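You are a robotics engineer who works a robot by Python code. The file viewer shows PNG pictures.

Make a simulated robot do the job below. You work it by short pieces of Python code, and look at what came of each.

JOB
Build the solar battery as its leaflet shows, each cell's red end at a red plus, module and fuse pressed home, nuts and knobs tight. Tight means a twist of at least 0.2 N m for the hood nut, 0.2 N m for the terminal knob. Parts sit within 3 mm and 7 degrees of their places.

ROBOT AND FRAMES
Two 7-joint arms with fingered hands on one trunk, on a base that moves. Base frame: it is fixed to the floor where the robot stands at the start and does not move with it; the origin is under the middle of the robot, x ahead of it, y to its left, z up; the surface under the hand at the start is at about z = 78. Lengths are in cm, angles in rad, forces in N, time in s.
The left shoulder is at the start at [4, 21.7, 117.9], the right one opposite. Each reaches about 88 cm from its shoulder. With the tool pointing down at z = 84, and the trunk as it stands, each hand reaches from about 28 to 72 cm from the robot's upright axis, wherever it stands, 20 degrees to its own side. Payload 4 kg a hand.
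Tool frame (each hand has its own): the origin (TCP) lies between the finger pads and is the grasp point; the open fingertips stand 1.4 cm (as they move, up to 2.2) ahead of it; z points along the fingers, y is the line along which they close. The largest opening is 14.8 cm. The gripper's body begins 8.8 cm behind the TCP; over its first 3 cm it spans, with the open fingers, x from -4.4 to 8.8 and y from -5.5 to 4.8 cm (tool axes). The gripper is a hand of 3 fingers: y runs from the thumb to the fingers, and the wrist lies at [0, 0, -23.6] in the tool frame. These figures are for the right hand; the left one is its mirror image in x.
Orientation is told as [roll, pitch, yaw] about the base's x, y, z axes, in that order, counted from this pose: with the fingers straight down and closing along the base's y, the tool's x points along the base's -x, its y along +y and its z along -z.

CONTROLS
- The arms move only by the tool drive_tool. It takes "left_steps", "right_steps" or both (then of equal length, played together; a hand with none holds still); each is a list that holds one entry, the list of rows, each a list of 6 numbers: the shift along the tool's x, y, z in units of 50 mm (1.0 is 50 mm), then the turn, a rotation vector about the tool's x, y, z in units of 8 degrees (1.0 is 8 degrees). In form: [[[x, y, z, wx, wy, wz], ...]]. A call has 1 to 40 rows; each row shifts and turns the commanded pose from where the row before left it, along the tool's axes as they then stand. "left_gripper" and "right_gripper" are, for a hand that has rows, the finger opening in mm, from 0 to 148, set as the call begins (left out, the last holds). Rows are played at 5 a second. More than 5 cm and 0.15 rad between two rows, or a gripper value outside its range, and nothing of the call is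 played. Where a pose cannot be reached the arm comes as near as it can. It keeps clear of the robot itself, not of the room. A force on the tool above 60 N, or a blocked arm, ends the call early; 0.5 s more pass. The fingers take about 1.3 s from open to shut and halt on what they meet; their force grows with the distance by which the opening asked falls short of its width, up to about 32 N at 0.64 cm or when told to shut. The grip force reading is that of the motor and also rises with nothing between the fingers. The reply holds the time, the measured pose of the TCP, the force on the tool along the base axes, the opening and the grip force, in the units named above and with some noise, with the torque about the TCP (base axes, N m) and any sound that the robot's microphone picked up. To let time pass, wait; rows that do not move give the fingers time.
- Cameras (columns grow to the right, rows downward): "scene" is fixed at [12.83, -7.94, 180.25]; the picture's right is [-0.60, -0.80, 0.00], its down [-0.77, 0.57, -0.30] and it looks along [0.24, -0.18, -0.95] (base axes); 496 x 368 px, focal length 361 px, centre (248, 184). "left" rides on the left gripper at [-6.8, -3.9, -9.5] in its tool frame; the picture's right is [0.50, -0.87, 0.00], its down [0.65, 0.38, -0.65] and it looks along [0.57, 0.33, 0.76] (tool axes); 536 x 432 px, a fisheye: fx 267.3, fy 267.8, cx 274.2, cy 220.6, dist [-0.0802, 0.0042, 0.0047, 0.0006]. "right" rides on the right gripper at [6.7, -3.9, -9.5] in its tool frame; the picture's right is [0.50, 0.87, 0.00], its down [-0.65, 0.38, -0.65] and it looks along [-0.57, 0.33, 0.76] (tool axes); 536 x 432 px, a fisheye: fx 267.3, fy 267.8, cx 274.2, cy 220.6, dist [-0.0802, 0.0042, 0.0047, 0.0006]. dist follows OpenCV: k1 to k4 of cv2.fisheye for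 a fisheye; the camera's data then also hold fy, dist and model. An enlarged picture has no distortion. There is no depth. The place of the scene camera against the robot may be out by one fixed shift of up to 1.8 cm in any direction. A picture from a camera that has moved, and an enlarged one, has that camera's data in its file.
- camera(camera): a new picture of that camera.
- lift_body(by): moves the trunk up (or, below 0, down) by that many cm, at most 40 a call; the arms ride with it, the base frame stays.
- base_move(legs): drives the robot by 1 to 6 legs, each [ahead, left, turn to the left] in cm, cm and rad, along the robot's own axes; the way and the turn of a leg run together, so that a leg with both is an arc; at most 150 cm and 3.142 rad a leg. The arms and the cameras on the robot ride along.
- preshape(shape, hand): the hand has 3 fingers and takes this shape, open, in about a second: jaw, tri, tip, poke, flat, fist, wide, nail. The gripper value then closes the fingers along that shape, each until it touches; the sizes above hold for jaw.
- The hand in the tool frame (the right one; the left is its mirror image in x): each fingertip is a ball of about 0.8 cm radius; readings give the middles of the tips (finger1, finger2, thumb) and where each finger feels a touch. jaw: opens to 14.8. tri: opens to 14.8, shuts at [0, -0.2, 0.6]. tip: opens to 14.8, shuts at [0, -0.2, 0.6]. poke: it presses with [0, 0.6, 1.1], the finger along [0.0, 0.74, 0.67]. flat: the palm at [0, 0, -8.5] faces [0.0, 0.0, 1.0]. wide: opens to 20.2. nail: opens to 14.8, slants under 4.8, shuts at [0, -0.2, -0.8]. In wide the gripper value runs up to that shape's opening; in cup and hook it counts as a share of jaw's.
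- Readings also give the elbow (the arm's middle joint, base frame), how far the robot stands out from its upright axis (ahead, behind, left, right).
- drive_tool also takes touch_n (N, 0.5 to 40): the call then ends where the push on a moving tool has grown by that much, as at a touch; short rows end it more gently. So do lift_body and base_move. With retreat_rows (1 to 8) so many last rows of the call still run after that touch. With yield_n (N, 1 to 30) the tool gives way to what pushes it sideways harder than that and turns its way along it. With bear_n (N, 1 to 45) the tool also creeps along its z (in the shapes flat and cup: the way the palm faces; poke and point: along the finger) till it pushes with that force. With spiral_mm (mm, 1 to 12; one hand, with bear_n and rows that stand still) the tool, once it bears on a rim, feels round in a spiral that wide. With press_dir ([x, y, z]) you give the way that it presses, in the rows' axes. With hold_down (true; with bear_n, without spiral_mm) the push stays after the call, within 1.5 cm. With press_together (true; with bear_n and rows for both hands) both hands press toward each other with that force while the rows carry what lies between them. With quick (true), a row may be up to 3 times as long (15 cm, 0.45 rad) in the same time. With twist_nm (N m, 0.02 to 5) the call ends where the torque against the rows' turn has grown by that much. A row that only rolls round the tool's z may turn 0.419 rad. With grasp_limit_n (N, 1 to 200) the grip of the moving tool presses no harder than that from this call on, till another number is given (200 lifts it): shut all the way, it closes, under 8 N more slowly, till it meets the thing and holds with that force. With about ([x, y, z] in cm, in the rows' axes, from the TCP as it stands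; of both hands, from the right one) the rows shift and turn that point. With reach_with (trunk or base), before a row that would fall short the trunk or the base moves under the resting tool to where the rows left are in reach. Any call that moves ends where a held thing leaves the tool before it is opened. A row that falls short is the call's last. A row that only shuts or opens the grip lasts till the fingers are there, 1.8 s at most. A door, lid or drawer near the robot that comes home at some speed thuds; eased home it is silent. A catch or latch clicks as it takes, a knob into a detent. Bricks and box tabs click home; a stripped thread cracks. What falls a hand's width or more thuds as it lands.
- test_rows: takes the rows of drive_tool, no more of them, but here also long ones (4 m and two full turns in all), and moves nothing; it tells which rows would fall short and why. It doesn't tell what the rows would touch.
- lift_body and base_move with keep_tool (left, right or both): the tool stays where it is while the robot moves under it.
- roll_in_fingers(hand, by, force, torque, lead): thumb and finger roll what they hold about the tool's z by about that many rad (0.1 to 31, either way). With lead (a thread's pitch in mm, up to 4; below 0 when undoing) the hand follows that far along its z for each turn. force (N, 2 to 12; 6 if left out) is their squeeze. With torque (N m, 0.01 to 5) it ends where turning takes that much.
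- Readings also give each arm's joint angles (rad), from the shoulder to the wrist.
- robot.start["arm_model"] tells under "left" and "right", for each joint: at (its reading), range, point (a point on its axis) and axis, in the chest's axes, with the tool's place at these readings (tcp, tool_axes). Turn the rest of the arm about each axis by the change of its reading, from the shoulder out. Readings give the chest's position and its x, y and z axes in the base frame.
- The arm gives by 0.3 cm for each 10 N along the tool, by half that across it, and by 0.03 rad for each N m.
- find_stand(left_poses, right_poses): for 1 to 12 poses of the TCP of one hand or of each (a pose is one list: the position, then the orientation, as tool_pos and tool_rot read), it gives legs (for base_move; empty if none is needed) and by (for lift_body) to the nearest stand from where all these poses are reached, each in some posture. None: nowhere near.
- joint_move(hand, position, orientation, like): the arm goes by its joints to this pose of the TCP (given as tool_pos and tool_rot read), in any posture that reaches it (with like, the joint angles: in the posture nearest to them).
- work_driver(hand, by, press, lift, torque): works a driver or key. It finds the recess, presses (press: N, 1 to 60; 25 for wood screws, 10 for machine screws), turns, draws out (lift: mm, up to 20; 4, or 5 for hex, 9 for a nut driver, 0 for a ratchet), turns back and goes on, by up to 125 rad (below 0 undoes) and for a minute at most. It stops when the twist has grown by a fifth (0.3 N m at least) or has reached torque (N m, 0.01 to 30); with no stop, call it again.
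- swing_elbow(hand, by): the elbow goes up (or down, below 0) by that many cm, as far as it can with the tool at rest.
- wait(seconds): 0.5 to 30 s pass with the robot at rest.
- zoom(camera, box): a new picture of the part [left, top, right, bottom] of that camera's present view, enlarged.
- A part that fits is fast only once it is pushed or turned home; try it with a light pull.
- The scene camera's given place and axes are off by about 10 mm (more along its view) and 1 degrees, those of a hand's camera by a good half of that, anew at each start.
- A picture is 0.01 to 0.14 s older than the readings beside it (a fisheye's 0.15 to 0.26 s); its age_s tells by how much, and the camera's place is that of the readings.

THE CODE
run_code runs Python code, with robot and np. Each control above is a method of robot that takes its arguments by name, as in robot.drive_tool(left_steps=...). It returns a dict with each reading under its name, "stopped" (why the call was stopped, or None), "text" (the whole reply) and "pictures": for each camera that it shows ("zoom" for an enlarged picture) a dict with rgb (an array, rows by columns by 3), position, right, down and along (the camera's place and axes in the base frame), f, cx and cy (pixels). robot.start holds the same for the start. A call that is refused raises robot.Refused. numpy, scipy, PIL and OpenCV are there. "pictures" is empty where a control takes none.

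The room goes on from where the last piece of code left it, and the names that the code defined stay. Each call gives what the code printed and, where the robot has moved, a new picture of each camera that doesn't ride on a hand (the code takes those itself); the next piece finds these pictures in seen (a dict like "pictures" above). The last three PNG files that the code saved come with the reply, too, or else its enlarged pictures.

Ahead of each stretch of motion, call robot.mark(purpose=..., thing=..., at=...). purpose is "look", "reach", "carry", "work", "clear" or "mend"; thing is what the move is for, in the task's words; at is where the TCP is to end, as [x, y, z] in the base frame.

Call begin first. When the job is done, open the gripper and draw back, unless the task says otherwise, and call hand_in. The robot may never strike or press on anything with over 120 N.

Request:
begin()

```text
The code runs in /workdir/runs/start0.
time_s: 0.0
left_tool_pos: [52.92, 10.99, 102.76]
left_tool_rot: [0.001, 0.0, 0.0]
left_force: [-0.9, 0.3, -0.3]
left_wrist_torque: [-0.03, 0.0, -0.01]
left_opening: 14.79
left_finger_force: 0.0
left_shape: jaw
left_fingertips: [[-7.13, 4.07, 0.59], [7.13, 4.11, 0.5], [0.03, -8.2, 0.66]]
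left_joint angles: [1.759, 0.449, -1.587, 1.567, -2.068, 2.004, -1.112]
left_elbow: [37.35, 34.63, 124.13]
right_tool_pos: [37.37, -25.59, 102.37]
right_tool_rot: [0.001, 0.002, -0.001]
right_force: [0.6, 0.4, 0.0]
right_wrist_torque: [0.04, 0.03, -0.01]
right_opening: 14.79
right_finger_force: 0.1
right_shape: jaw
right_fingertips: [[7.07, 4.05, 0.61], [-7.08, 4.11, 0.56], [0.01, -8.22, 0.61]]
right_joint angles: [1.536, 0.976, -1.208, 2.251, -2.236, 2.33, 2.009]
right_elbow: [26.83, -50.08, 118.0]
trunk travel left (down, up): [-35.0, 15.6]
robot x, y, heading: [0.07, -0.31, -0.002]
stands out: [62.3, 27.6, 41.2, 57.5]
chest position: [0.58, -0.04, 117.83]
chest axes: [[1.0, 0.0, -0.0045], [0.0, 1.0, 0.0008], [0.0045, -0.0008, 1.0]]
at 0 s; pictures: scene
```

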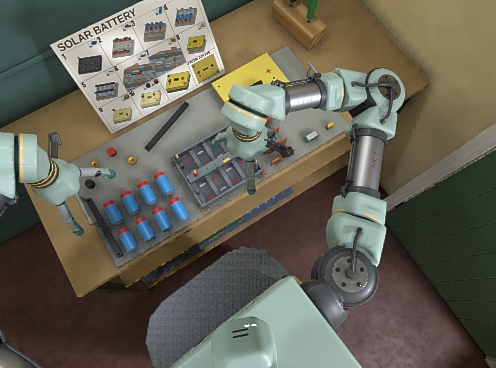

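```python
print(robot.start.keys())
print(robot.start['arm_model'])
for k,v in robot.start['pictures'].items():
    print(k,{a:b for a,b in v.items() if a!='rgb'})
r=robot.zoom(camera='scene',box=[45,0,235,140])
print({a:b for a,b in r['pictures']['zoom'].items() if a!='rgb'}, r['pictures']['zoom']['rgb'].shape)
```

```text
dict_keys(['stopped', 'text', 'time_s', 'left_tool_pos', 'left_tool_rot', 'left_force', 'left_wrist_torque', 'left_opening', 'left_finger_force', 'left_shape', 'left_fingertips', 'left_joint angles', 'left_elbow', 'right_tool_pos', 'right_tool_rot', 'right_force', 'right_wrist_torque', 'right_opening', 'right_finger_force', 'right_shape', 'right_fingertips', 'right_joint angles', 'right_elbow', 'trunk travel left (down, up)', 'robot x, y, heading', 'stands out', 'chest position', 'chest axes', 'pictures', 'arm_model'])
{'left': {'at': [1.75912, 0.44925, -1.58598, 1.56765, -2.06769, 2.00364, -1.11195], 'range': [[-1.15192, 2.96706], [-0.40143, 2.56563], [-2.56563, 2.56563], [0.03491, 2.51327], [-2.86234, 2.86234], [-2.86234, 2.86234], [-3.00197, 3.00197]], 'point': [[3.47, 14.74, 0.09], [3.47, 21.75, 0.08], [13.16, 26.51, 1.97], [37.05, 34.91, 6.58], [43.54, 28.23, 7.72], [51.7, 11.25, 9.03], [51.74, 11.24, 3.53]], 'axis': [[0.0, -1.0, 0.0008], [-0.1917, 0.0008, 0.9815], [-0.8841, -0.4344, -0.1723], [0.1851, 0.0129, -0.9826], [-0.4319, 0.8993, -0.0695], [0.3795, 0.7773, 0.5018], [-0.0082, 0.0019, 1.0]], 'slides': [False, False, False, False, False, False, False], 'tcp': [51.89, 11.2, -14.54], 'tool_axes': [[-1.0, 0.0001, -0.0082], [0.0001, 1.0, -0.0019], [0.0082, -0.0019, -1.0]]}, 'right': {'at': [1.53537, 0.97494, -1.20829, 2.25113, -2.23612, 2.32949, 2.00852], 'range': [[-1.15192, 2.96706], [-0.40143, 2.56563], [-2.56563, 2.56563], [0.03491, 2.51327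], [-2.86234, 2.86234], [-2.86234, 2.86234], [-3.00197, 3.00197]], 'point': [[3.47, -14.54, 0.11], [3.47, -21.56, 0.12], [9.61, -30.63, -0.07], [26.31, -50.21, 0.5], [31.39, -42.9, 3.46], [36.24, -25.35, 8.5], [36.29, -25.36, 3.0]], 'axis': [[0.0, -1.0, 0.0008], [-0.0309, -0.0008, -0.9995], [0.5609, -0.8277, -0.0167], [-0.2644, -0.1982, 0.9438], [0.2569, 0.9288, 0.2671], [-0.3633, 0.7838, -0.5036], [0.0079, -0.0007, -1.0]], 'slides': [False, False, False, False, False, False, False], 'tcp': [36.43, -25.37, -15.06], 'tool_axes': [[-1.0, -0.0004, -0.0079], [-0.0004, 1.0, -0.0007], [0.0079, -0.0007, -1.0]]}}
scene {'position': array([ 12.83,  -7.94, 180.25]), 'right': array([-0.596, -0.803,  0.   ]), 'down': array([-0.7661,  0.5687, -0.2995]), 'along': array([ 0.2405, -0.1785, -0.9541]), 'f': 361.2, 'cx': 248.0, 'cy': 184.0, 'age_s': 0.119}
right {'position': array([ 30.58, -29.36, 111.89]), 'right': array([-0.4991,  0.8665,  0.002 ]), 'down': array([0.6569, 0.3769, 0.653 ]), 'along': array([ 0.5651,  0.3273, -0.7573]), 'f': 267.3, 'cx': 274.2, 'cy': 220.6, 'fy': 267.8, 'dist': array([-0.0802,  0.0042,  0.0047,  0.0006]), 'model': 'fisheye', 'age_s': 0.229}
left {'position': array([ 59.42,   7.03, 112.24]), 'right': array([-0.4993, -0.8664, -0.0009]), 'down': array([-0.6566,  0.3777,  0.6529]), 'along': array([-0.5653,  0.3266, -0.7574]), 'f': 267.3, 'cx': 274.2, 'cy': 220.6, 'fy': 267.8, 'dist': array([-0.0802,  0.0042,  0.0047,  0.0006]), 'model': 'fisheye', 'age_s': 0.187}
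{'position': array([ 12.83,  -7.94, 180.25]), 'right': array([-0.596, -0.803,  0.   ]), 'down': array([-0.7661,  0.5687, -0.2995]), 'along': array([ 0.2405, -0.1785, -0.9541]), 'f': 943.0, 'cx': 529.9, 'cy': 480.3, 'age_s': 0.119} (368, 496, 3)
at 0 s; pictures: 002_zoom.png
```

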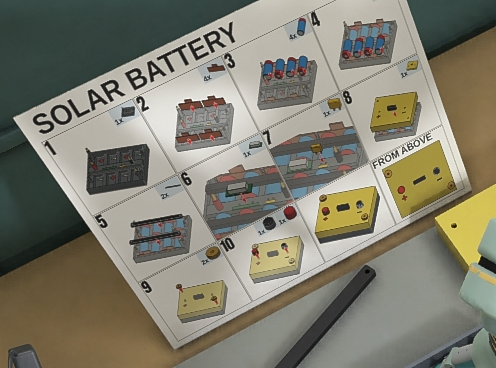

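```python
import cv2
from PIL import Image
def save(name,rgb,scale=1):
    im=Image.fromarray(np.asarray(rgb).astype(np.uint8))
    if scale!=1: im=im.resize((int(im.width*scale),int(im.height*scale)),Image.LANCZOS)
    im.save(name)
def mosaic(box,cam='scene',Z=6,n=1):
    # stitched enlargement of scene camera
    l,t,r,b=box
    W,H=(496,368)
    f0,cx0,cy0=361.2,248.0,184.0
    tw,th=W/Z,H/Z
    out=np.zeros((int((b-t)*Z),int((r-l)*Z),3),np.float32); cnt=np.zeros(out.shape[:2],np.float32)
    nx=int(np.ceil((r-l)/(tw-3))); ny=int(np.ceil((b-t)/(th-3)))
    for i in range(nx):
        for j in range(ny):
            x0=min(l+i*(tw-3),W-tw); y0=min(t+j*(th-3),H-th)
            for k in range(n):
                p=robot.zoom(camera=cam,box=[x0,y0,x0+tw,y0+th])['pictures']['zoom']
                s=p['f']/f0
                # zoom pixel u -> orig (u-cx)/s+cx0 -> mosaic (orig-l)*Z
                M=np.array([[Z/s,0,(-p['cx']/s+cx0-l)*Z],[0,Z/s,(-p['cy']/s+cy0-t)*Z]])
                w=cv2.warpAffine(p['rgb'].astype(np.float32),M,(out.shape[1],out.shape[0]),flags=cv2.INTER_LINEAR)
                m=cv2.warpAffine(np.ones(p['rgb'].shape[:2],np.float32),M,(out.shape[1],out.shape[0]),flags=cv2.INTER_LINEAR)
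                ok=m>0.999
                out[ok]+=w[ok]; cnt[ok]+=1
    out/=np.maximum(cnt,1)[...,None]
    P=dict(p); P['rgb']=out.clip(0,255).astype(np.uint8); P['f']=f0*Z; P['cx']=(cx0-l)*Z; P['cy']=(cy0-t)*Z
    return P
L=mosaic([45,0,235,140],n=2)
save('leaflet.png',L['rgb'])
print(L['rgb'].shape)
```

```text
(840, 1140, 3)
at 0 s; pictures: leaflet.png
```

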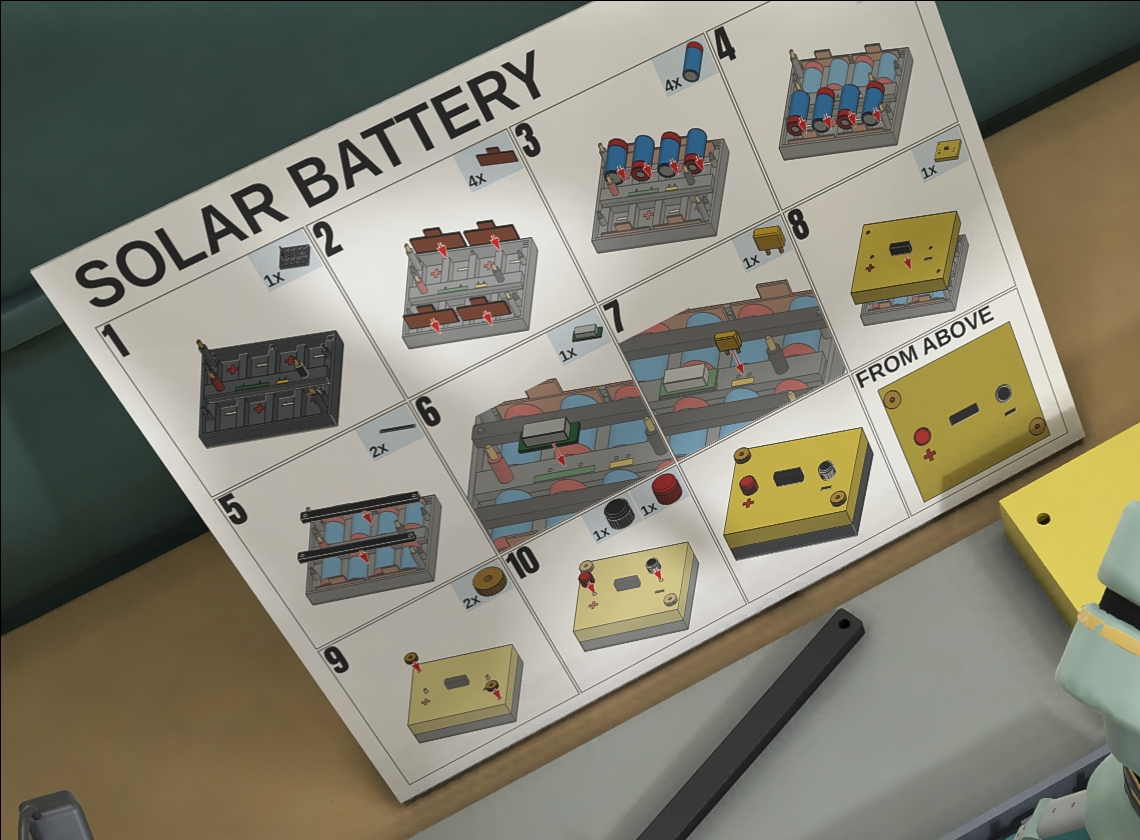

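```python
A=mosaic([70,100,215,270],n=2)
save('A.png',A['rgb'])
B=mosaic([165,40,355,215],n=2)
save('B.png',B['rgb'])
a=robot.camera(camera='left')['pictures']['left'];b=robot.camera(camera='right')['pictures']['right']
save('hands.png',np.hstack([a['rgb'],b['rgb']]),1.5)
```

```text
at 0 s; pictures: A.png, B.png, hands.png
```

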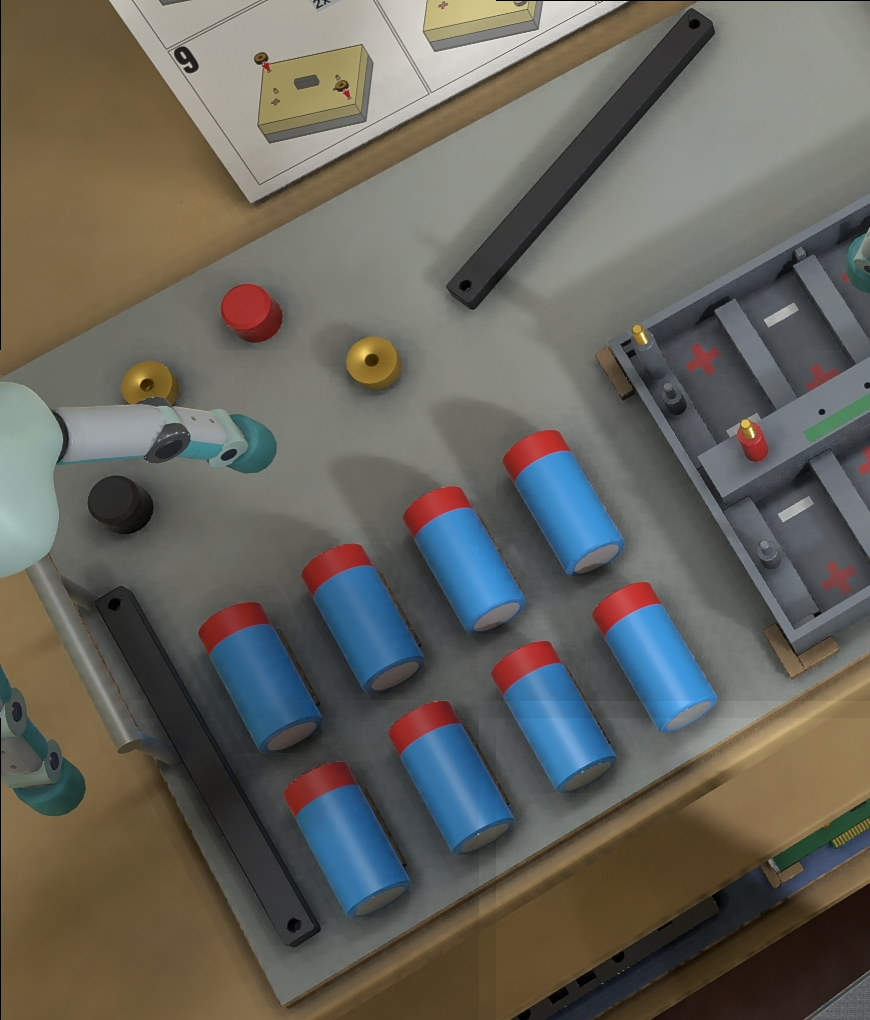

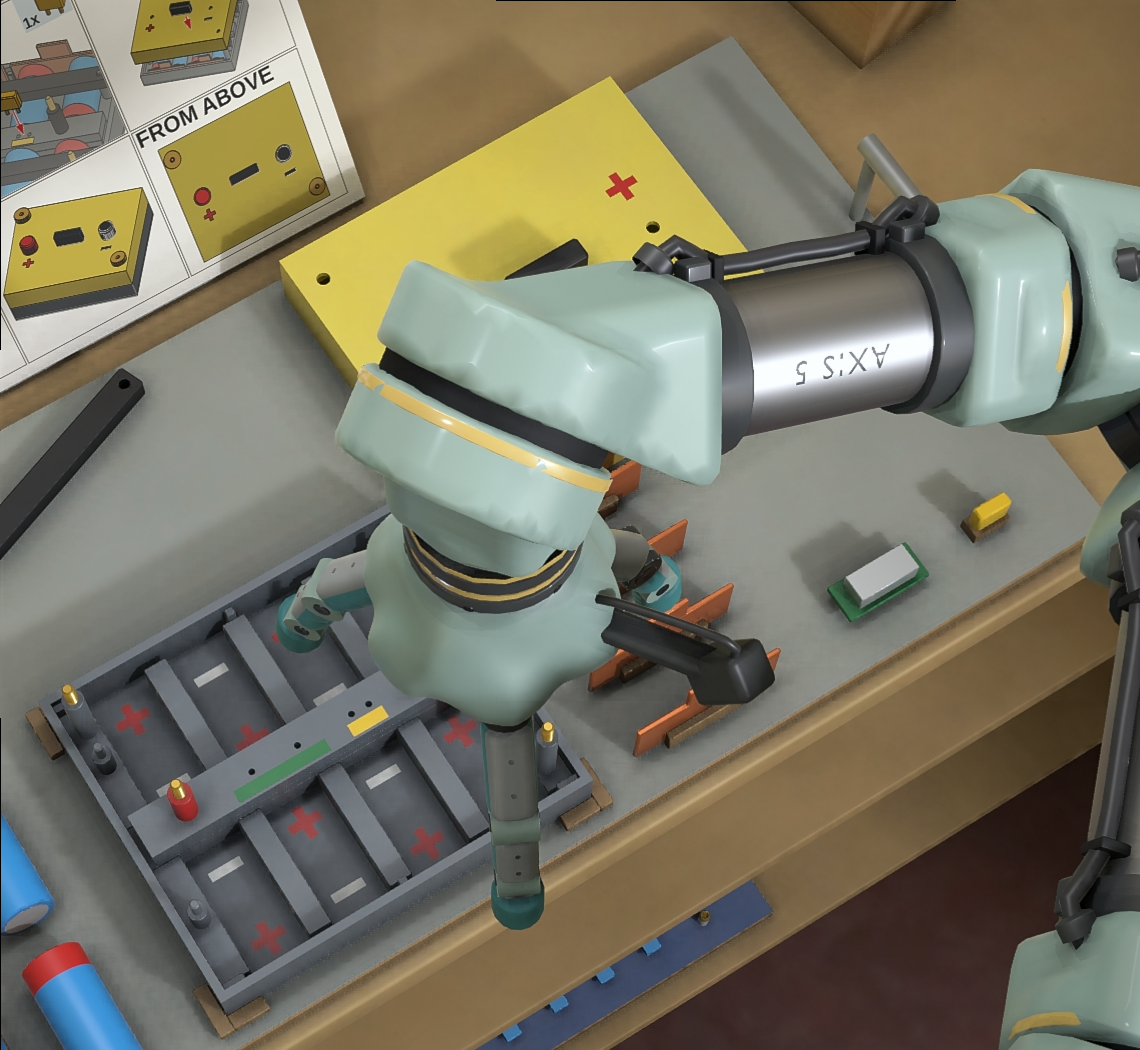

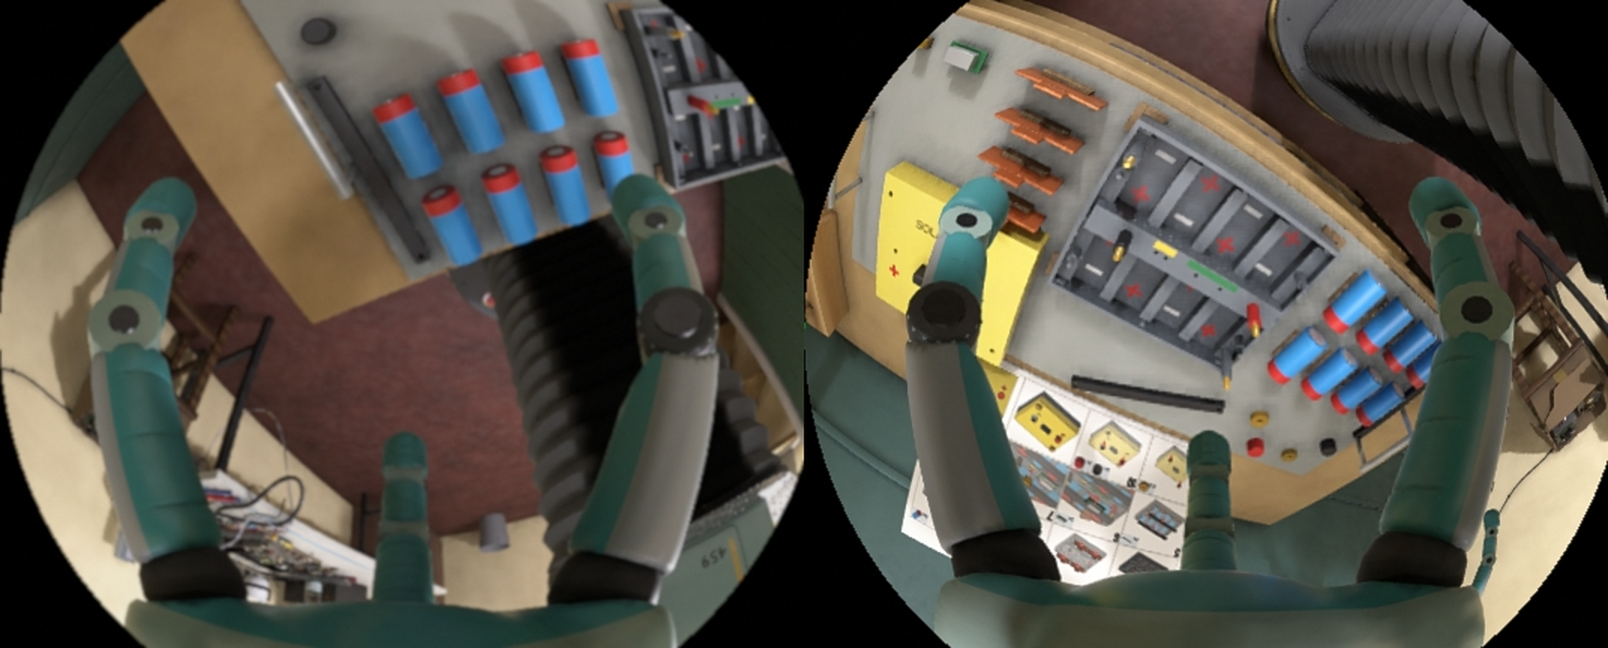

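```python
def crop(P,box,s,name=None):
    im=Image.fromarray(P['rgb'] if isinstance(P,dict) else P).crop(box)
    im=im.resize((int(im.width*s),int(im.height*s)),Image.BICUBIC)
    if name: im.save(name)
    return np.array(im)
L=mosaic([45,0,235,140],n=4)
crop(L,(170,130,570,480),3.3,'p12.png')
crop(L,(560,10,960,280),3.3,'p34.png')
crop(L,(440,210,880,560),3.3,'p67.png')
```

```text
at 0 s; pictures: p12.png, p34.png, p67.png
```

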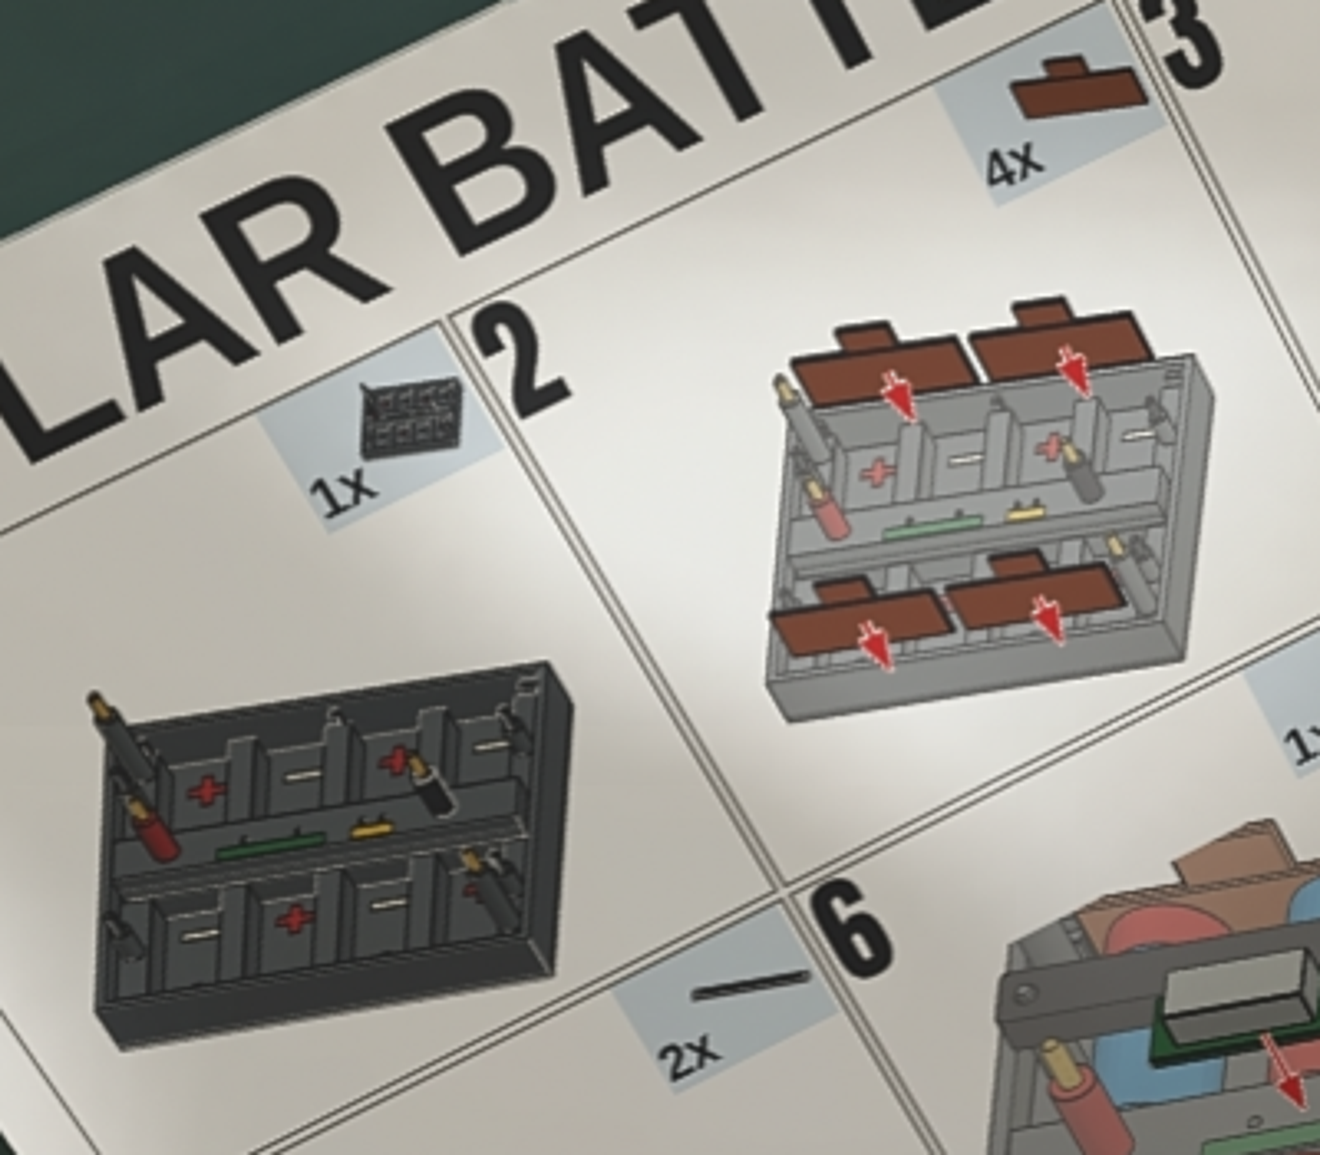

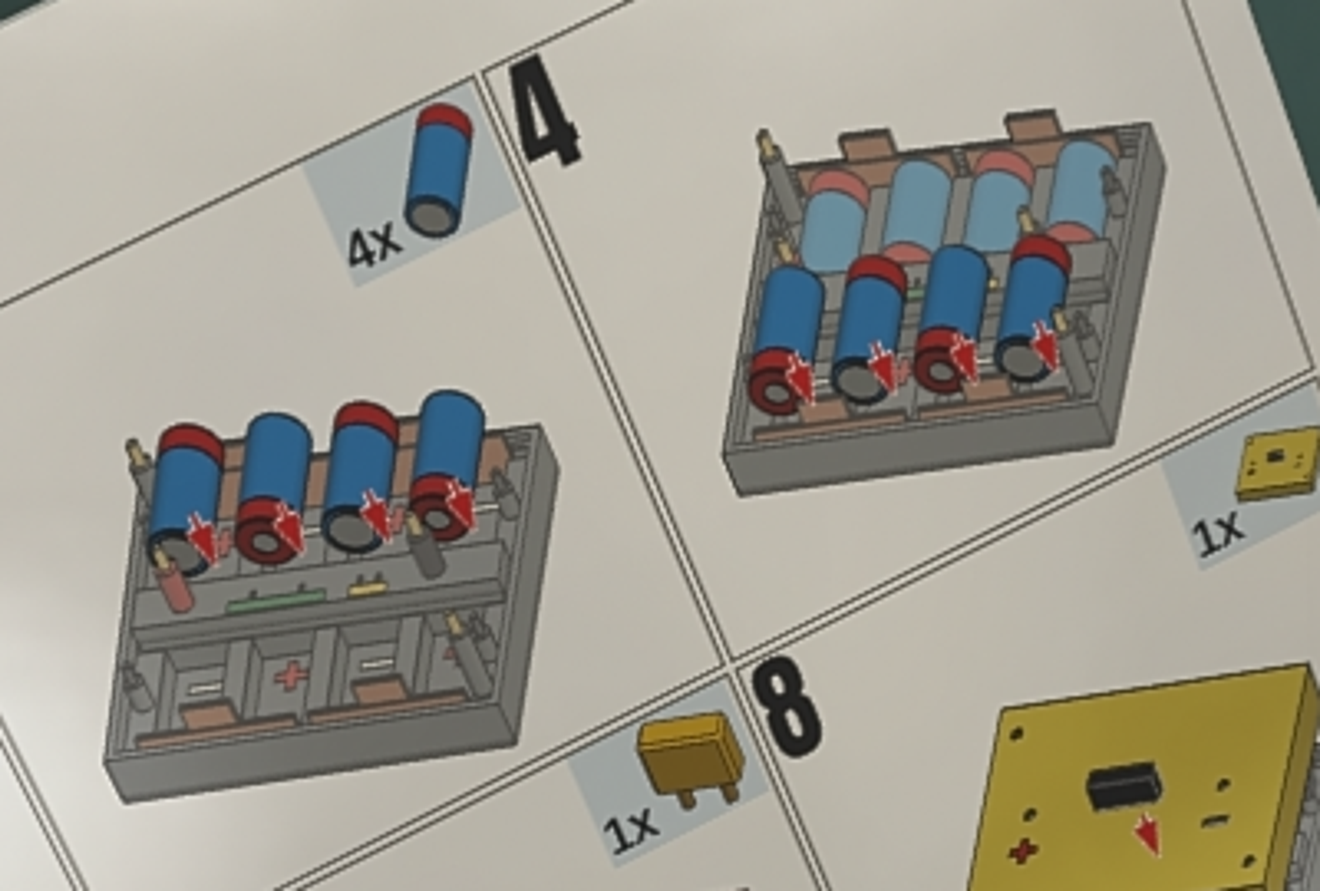

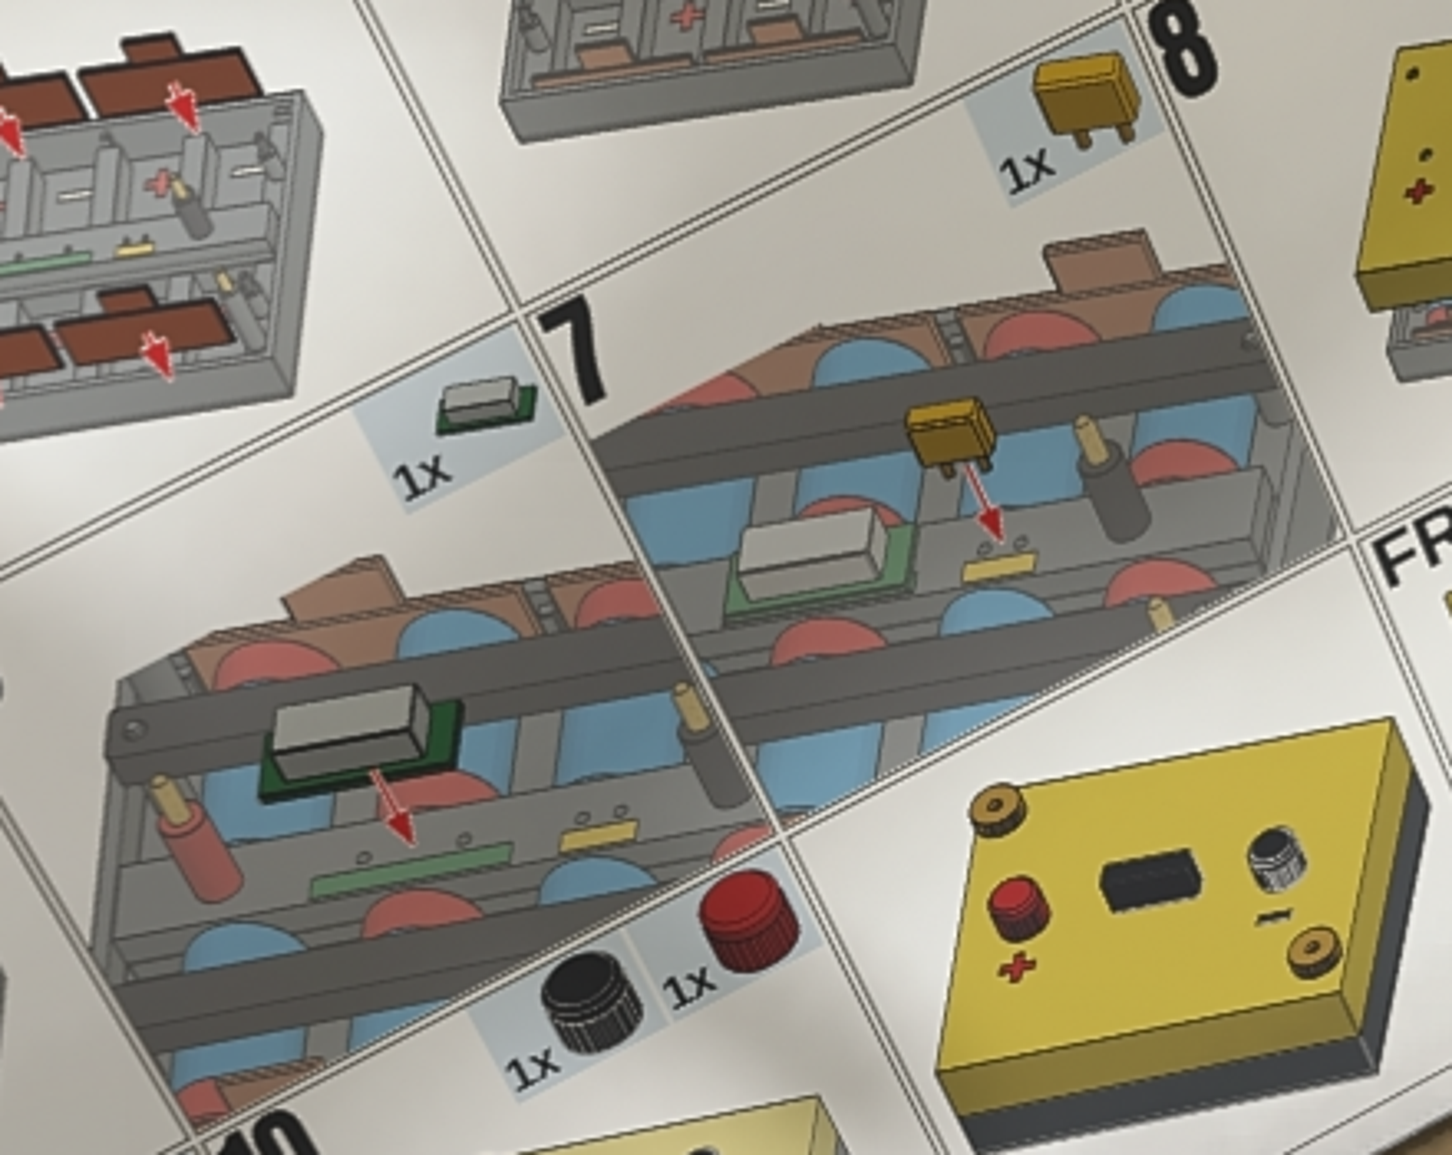

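```python
crop(L,(260,400,720,770),3,'p59.png')
crop(L,(700,170,1090,580),3,'p8.png')
z=robot.zoom(camera='right',box=[150,70,370,260])['pictures']['zoom']
print({a:b for a,b in z.items() if a!='rgb'}, z['rgb'].shape)
save('rz.png',z['rgb'],2)
```

```text
{'position': array([ 30.58, -29.36, 111.89]), 'right': array([-0.4991,  0.8665,  0.002 ]), 'down': array([0.6569, 0.3769, 0.653 ]), 'along': array([ 0.5651,  0.3273, -0.7573]), 'f': 507.9, 'cx': 309.4, 'cy': 413.6, 'age_s': 0.229} (536, 536, 3)
at 0 s; pictures: p59.png, p8.png, rz.png
```

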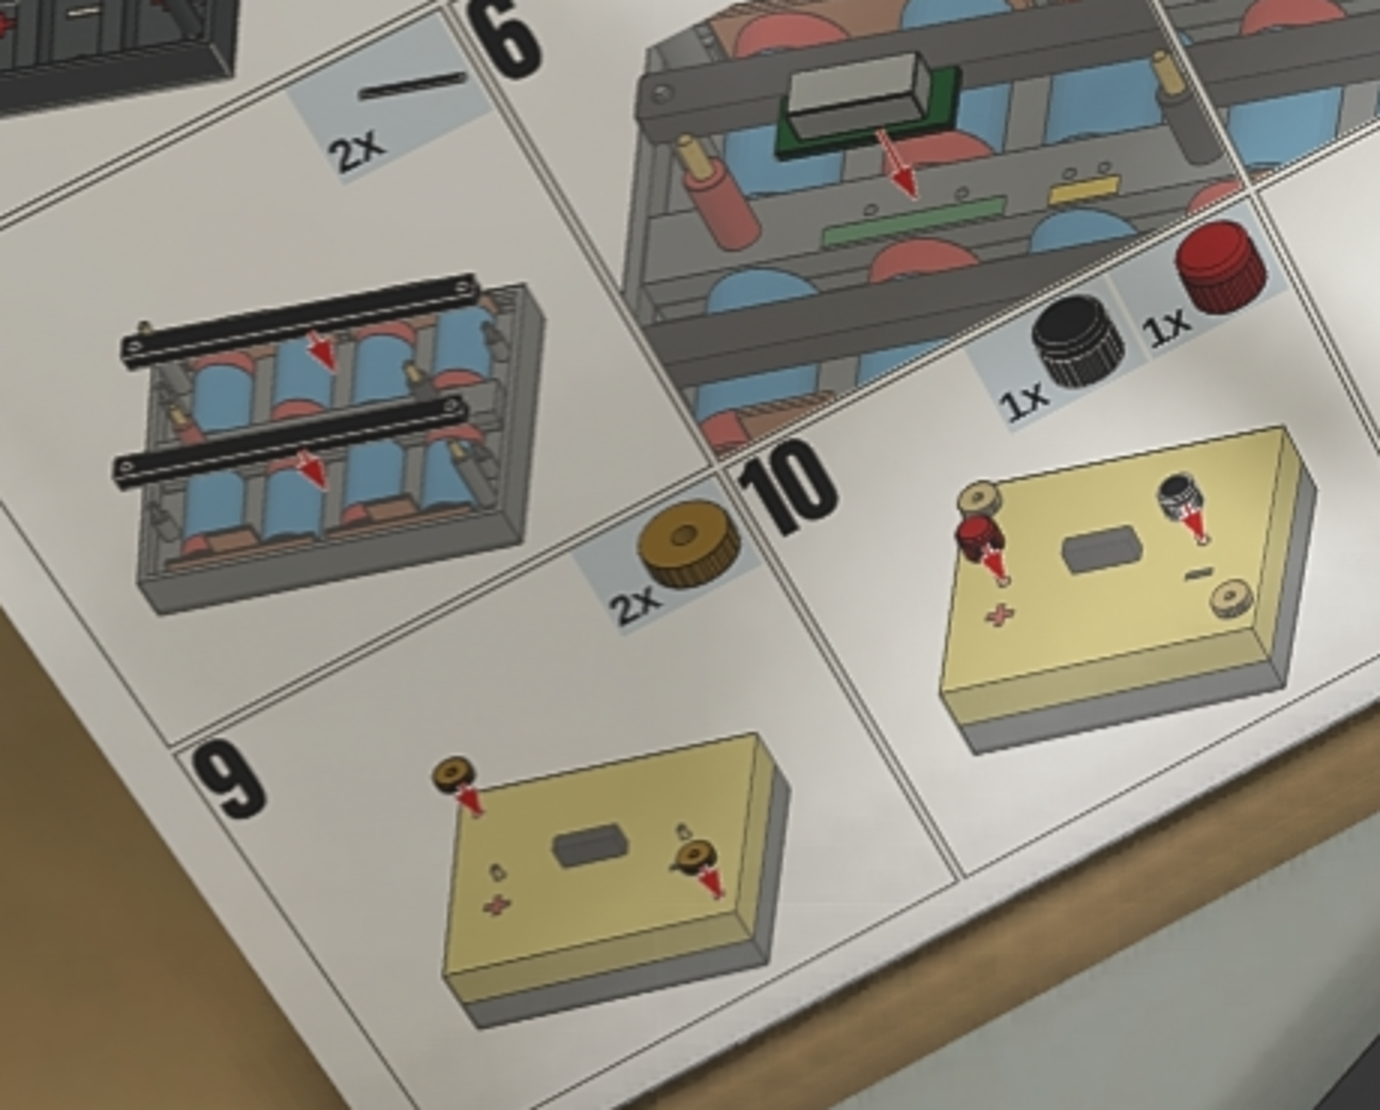

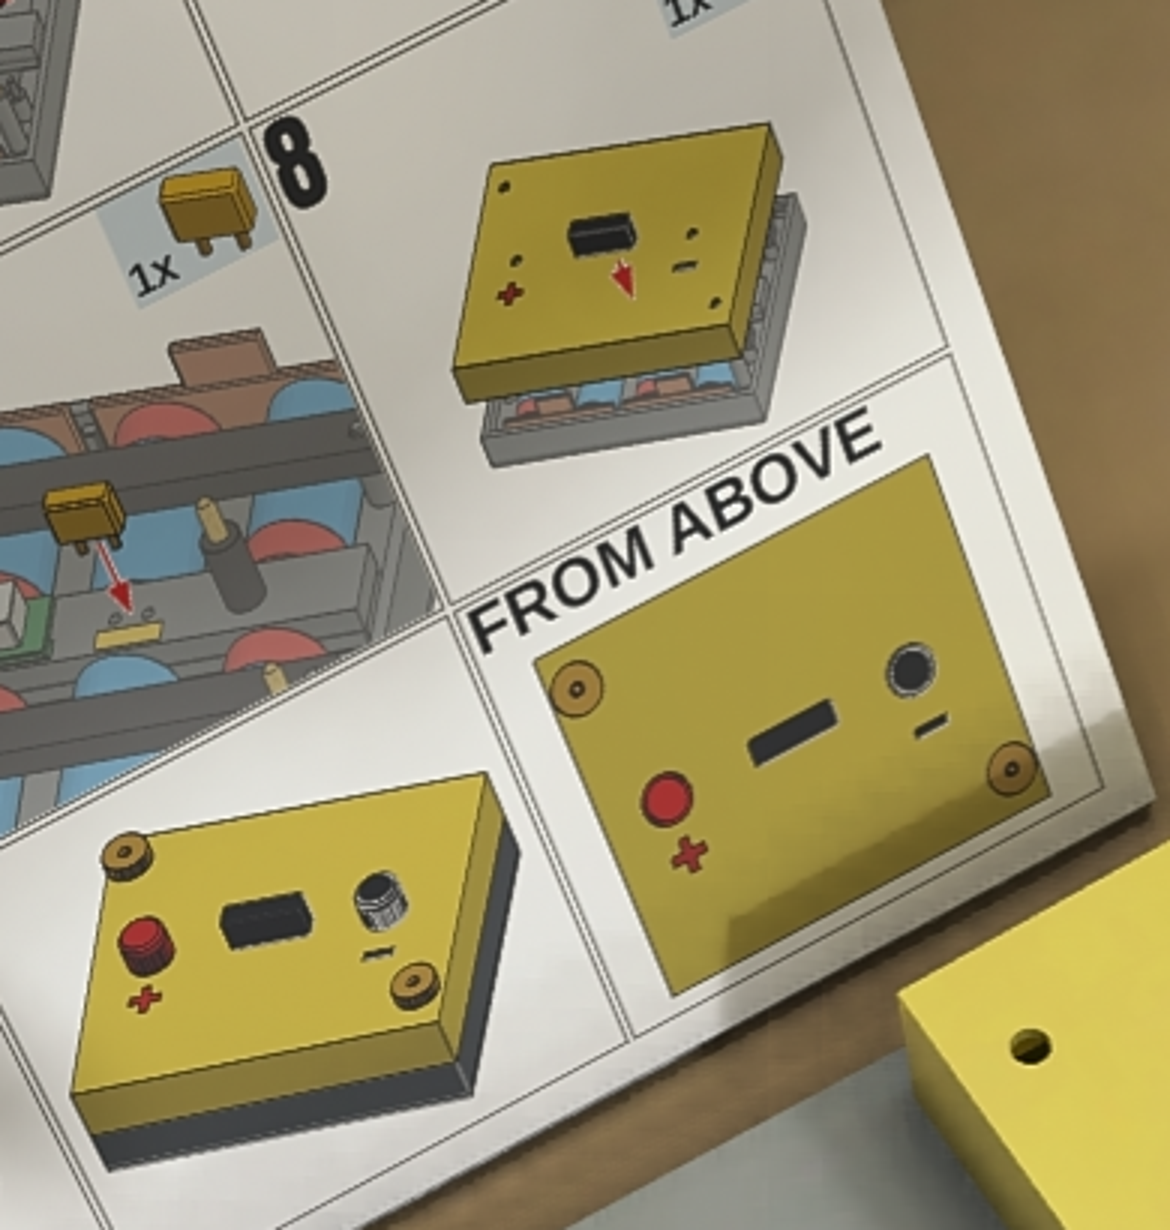

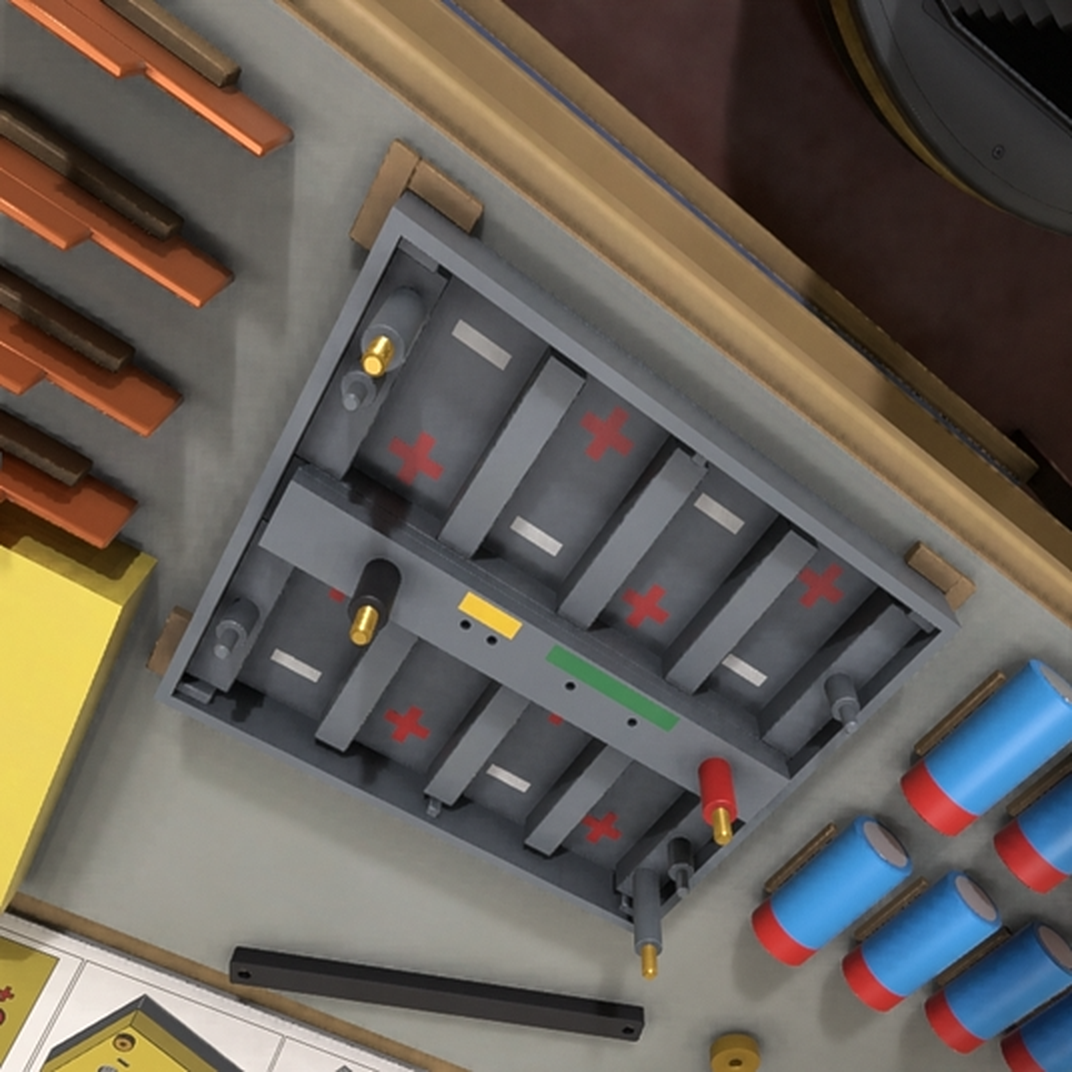

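```python
from scipy.spatial.transform import Rotation as Rot
from scipy.optimize import least_squares
import pickle, time
np.set_printoptions(precision=3,suppress=True,linewidth=160)
R0=np.diag([-1.,1,-1])
def rpy2R(r): return Rot.from_euler('xyz',r).as_matrix()@R0
def R2rpy(R): return Rot.from_matrix(R@R0.T).as_euler('xyz')
def camR(P):
    M=np.array([P['right'],P['down'],P['along']],float).T
    u,s,vt=np.linalg.svd(M); return u@vt
def proj(P,X):
    X=np.atleast_2d(np.asarray(X,float)); c=(X-P['position'])@camR(P)
    if P.get('model')=='fisheye':
        r=np.hypot(c[:,0],c[:,1]); th=np.arctan2(r,c[:,2]); k=P['dist']
        td=th*(1+k[0]*th**2+k[1]*th**4+k[2]*th**6+k[3]*th**8)
        s=td/np.maximum(r,1e-9)
        return np.c_[P['f']*c[:,0]*s+P['cx'],P['fy']*c[:,1]*s+P['cy']]
    return np.c_[P['f']*c[:,0]/c[:,2]+P['cx'],P['f']*c[:,1]/c[:,2]+P['cy']]
def ray(P,uv):
    uv=np.atleast_2d(np.asarray(uv,float))
    if P.get('model')=='fisheye':
        x=(uv[:,0]-P['cx'])/P['f'];y=(uv[:,1]-P['cy'])/P['fy'];td=np.hypot(x,y);th=td.copy();k=P['dist']
        for _ in range(20): th=td/(1+k[0]*th**2+k[1]*th**4+k[2]*th**6+k[3]*th**8)
        s=np.sin(th)/np.maximum(td,1e-9); d=np.c_[x*s,y*s,np.cos(th)]
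    else:
        d=np.c_[(uv[:,0]-P['cx'])/P['f'],(uv[:,1]-P['cy'])/P['f'],np.ones(len(uv))]
    d=d@camR(P).T; return d/np.linalg.norm(d,axis=1,keepdims=True)
def onz(P,uv,z):
    d=ray(P,uv); t=(z-P['position'][2])/d[:,2]; return P['position']+d*t[:,None]
def tri(obs):
    A_=np.zeros((3,3));b=np.zeros(3)
    for P,uv in obs:
        d=ray(P,uv)[0];M=np.eye(3)-np.outer(d,d);A_+=M;b+=M@P['position']
    X=np.linalg.solve(A_,b)
    return X,[float(np.linalg.norm(np.cross(X-P['position'],ray(P,uv)[0]))) for P,uv in obs]
def ortho(P,z,xr,yr,s,grid=5):
    # image up = +x, image left = +y
    xs=np.arange(xr[1],xr[0],-1/s);ys=np.arange(yr[1],yr[0],-1/s)
    YY,XX=np.meshgrid(ys,xs);uv=proj(P,np.c_[XX.ravel(),YY.ravel(),np.full(XX.size,z)]).astype(np.float32)
    im=cv2.remap(P['rgb'],uv[:,0].reshape(XX.shape)-0.5,uv[:,1].reshape(XX.shape)-0.5,cv2.INTER_CUBIC)
    if grid:
        for x in np.arange(np.ceil(xr[0]/grid)*grid,xr[1],grid):
            v=int(round((xr[1]-x)*s));cv2.line(im,(0,v),(12,v),(255,255,0),1);cv2.putText(im,'%g'%x,(14,v+4),0,.4,(255,255,0),1)
            for y in np.arange(np.ceil(yr[0]/grid)*grid,yr[1],grid):
                cv2.drawMarker(im,(int(round((yr[1]-y)*s)),v),(255,255,0),cv2.MARKER_CROSS,5,1)
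        for y in np.arange(np.ceil(yr[0]/grid)*grid,yr[1],grid):
            u=int(round((yr[1]-y)*s));cv2.line(im,(u,0),(u,12),(255,255,0),1);cv2.putText(im,'%g'%y,(u-8,24),0,.4,(255,255,0),1)
    return im
S0=mosaic([65,30,360,275],n=1)
save('o.png',ortho(S0,78,(22,75),(-62,25),16))
```

```text
at 0 s; pictures: o.png
```

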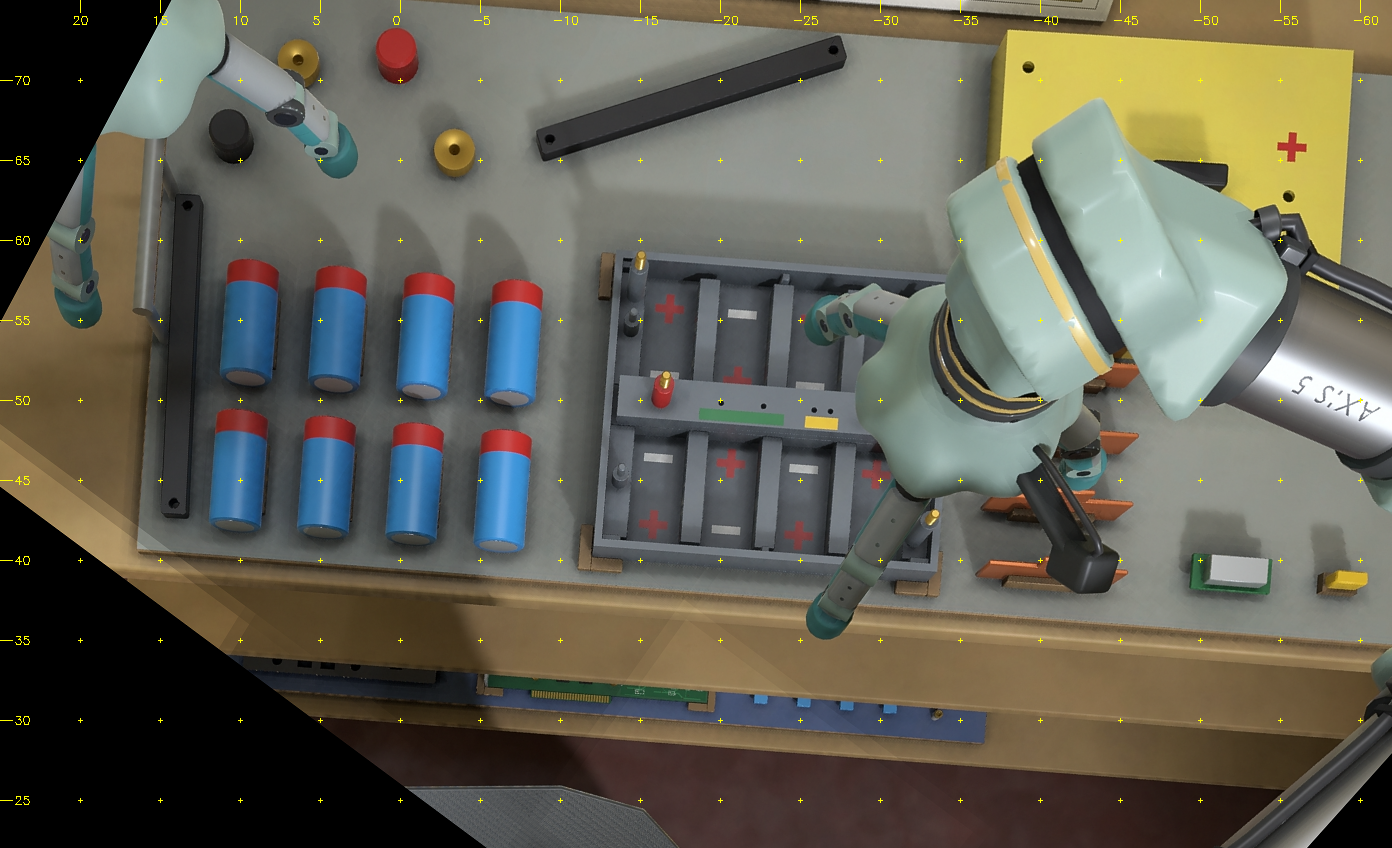

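```python
STATE={}
def upd(r):
    for k,v in r.items():
        if k not in('pictures','text'): STATE[k]=v
    return r
upd(robot.start)
def pose(h): return np.array(STATE[h+'_tool_pos'],float), rpy2R(STATE[h+'_tool_rot'])
def vcam(pos,target,f,W,H,up=(1,0,0)):
    a=np.asarray(target,float)-pos;a/=np.linalg.norm(a)
    up=np.asarray(up,float);d=-(up-a*(up@a));d/=np.linalg.norm(d);r=np.cross(d,a)
    return dict(position=np.array(pos,float),right=r,down=d,along=a,f=f,cx=W/2,cy=H/2)
VIEWS={}
def look(cam,target,half,name=None,W=1100,H=900,up=(1,0,0),Z=None,n=1):
    """virtual pinhole view aimed at target, half = half width in cm at the target"""
    base=robot.camera(camera=cam)['pictures'][cam]
    pos=np.array(base['position'],float);dist=np.linalg.norm(np.asarray(target)-pos)
    f=W/2/half*dist
    V=vcam(pos,target,f,W,H,up)
    uu,vv=np.meshgrid(np.arange(W)+.5,np.arange(H)+.5)
    D=ray(V,np.c_[uu.ravel(),vv.ravel()])*30+pos
    uv=proj(base,D);h0,w0=base['rgb'].shape[:2]
    out=cv2.remap(base['rgb'],(uv[:,0].reshape(H,W)-.5).astype(np.float32),(uv[:,1].reshape(H,W)-.5).astype(np.float32),cv2.INTER_CUBIC).astype(np.float32)
    if Z is None: Z=min(6,max(2,f/base['f']))
    tw,th=(w0/Z,h0/Z) if cam=='scene' else (w0/Z*0.9,w0/Z*0.9)
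    l,t=np.maximum(uv.min(0),0);r,b=np.minimum(uv.max(0),[w0,h0])
    nx=max(1,int(np.ceil((r-l)/(tw*.92))));ny=max(1,int(np.ceil((b-t)/(th*.92))))
    acc=np.zeros((H,W,3),np.float32);cnt=np.zeros((H,W),np.float32)
    for i in range(nx):
        for j in range(ny):
            cx=l+(i+.5)*(r-l)/nx;cy=t+(j+.5)*(b-t)/ny
            x0=np.clip(cx-tw/2,0,w0-tw);y0=np.clip(cy-th/2,0,h0-th)
            if not((uv[:,0]>x0)&(uv[:,0]<x0+tw)&(uv[:,1]>y0)&(uv[:,1]<y0+th)).any(): continue
            for k in range(n):
                try: p=robot.zoom(camera=cam,box=[float(x0),float(y0),float(x0+tw),float(y0+th)])['pictures']['zoom']
                except robot.Refused as e: print('zoom refused',e);continue
                q=dict(p);q.update(position=pos,right=base['right'],down=base['down'],along=base['along'])
                w=proj(q,D).astype(np.float32);hh,ww=p['rgb'].shape[:2]
                wt=np.clip(np.minimum(np.minimum(w[:,0],ww-w[:,0]),np.minimum(w[:,1],hh-w[:,1]))-1.5,0,20).reshape(H,W)
                im=cv2.remap(p['rgb'],w[:,0].reshape(H,W)-.5,w[:,1].reshape(H,W)-.5,cv2.INTER_CUBIC)
                acc+=im*wt[...,None];cnt+=wt
    ok=cnt>0;out[ok]=acc[ok]/cnt[ok][:,None]
    V['rgb']=out.clip(0,255).astype(np.uint8);V['cam']=cam
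    V['base']={k:v for k,v in base.items() if k!='rgb'}
    if cam!='scene': V['tool']=pose(cam);V['tips']=np.array(STATE[cam+'_fingertips'])
    if name: VIEWS[name]=V;save(name+'.png',V['rgb'])
    return V
t=time.time()
v=look('right',(48,-23,80),15,'r0',W=1400,H=1200)
print(time.time()-t)
v=look('right',(44,-46,80),15,'r0b',W=1400,H=1100)
v=look('left',(49,-5,80),17,'l0',W=1400,H=1100)
print(time.time()-t)
```

```text
21.99280834197998
47.13300156593323
at 0 s; pictures: r0.png, r0b.png, l0.png
```

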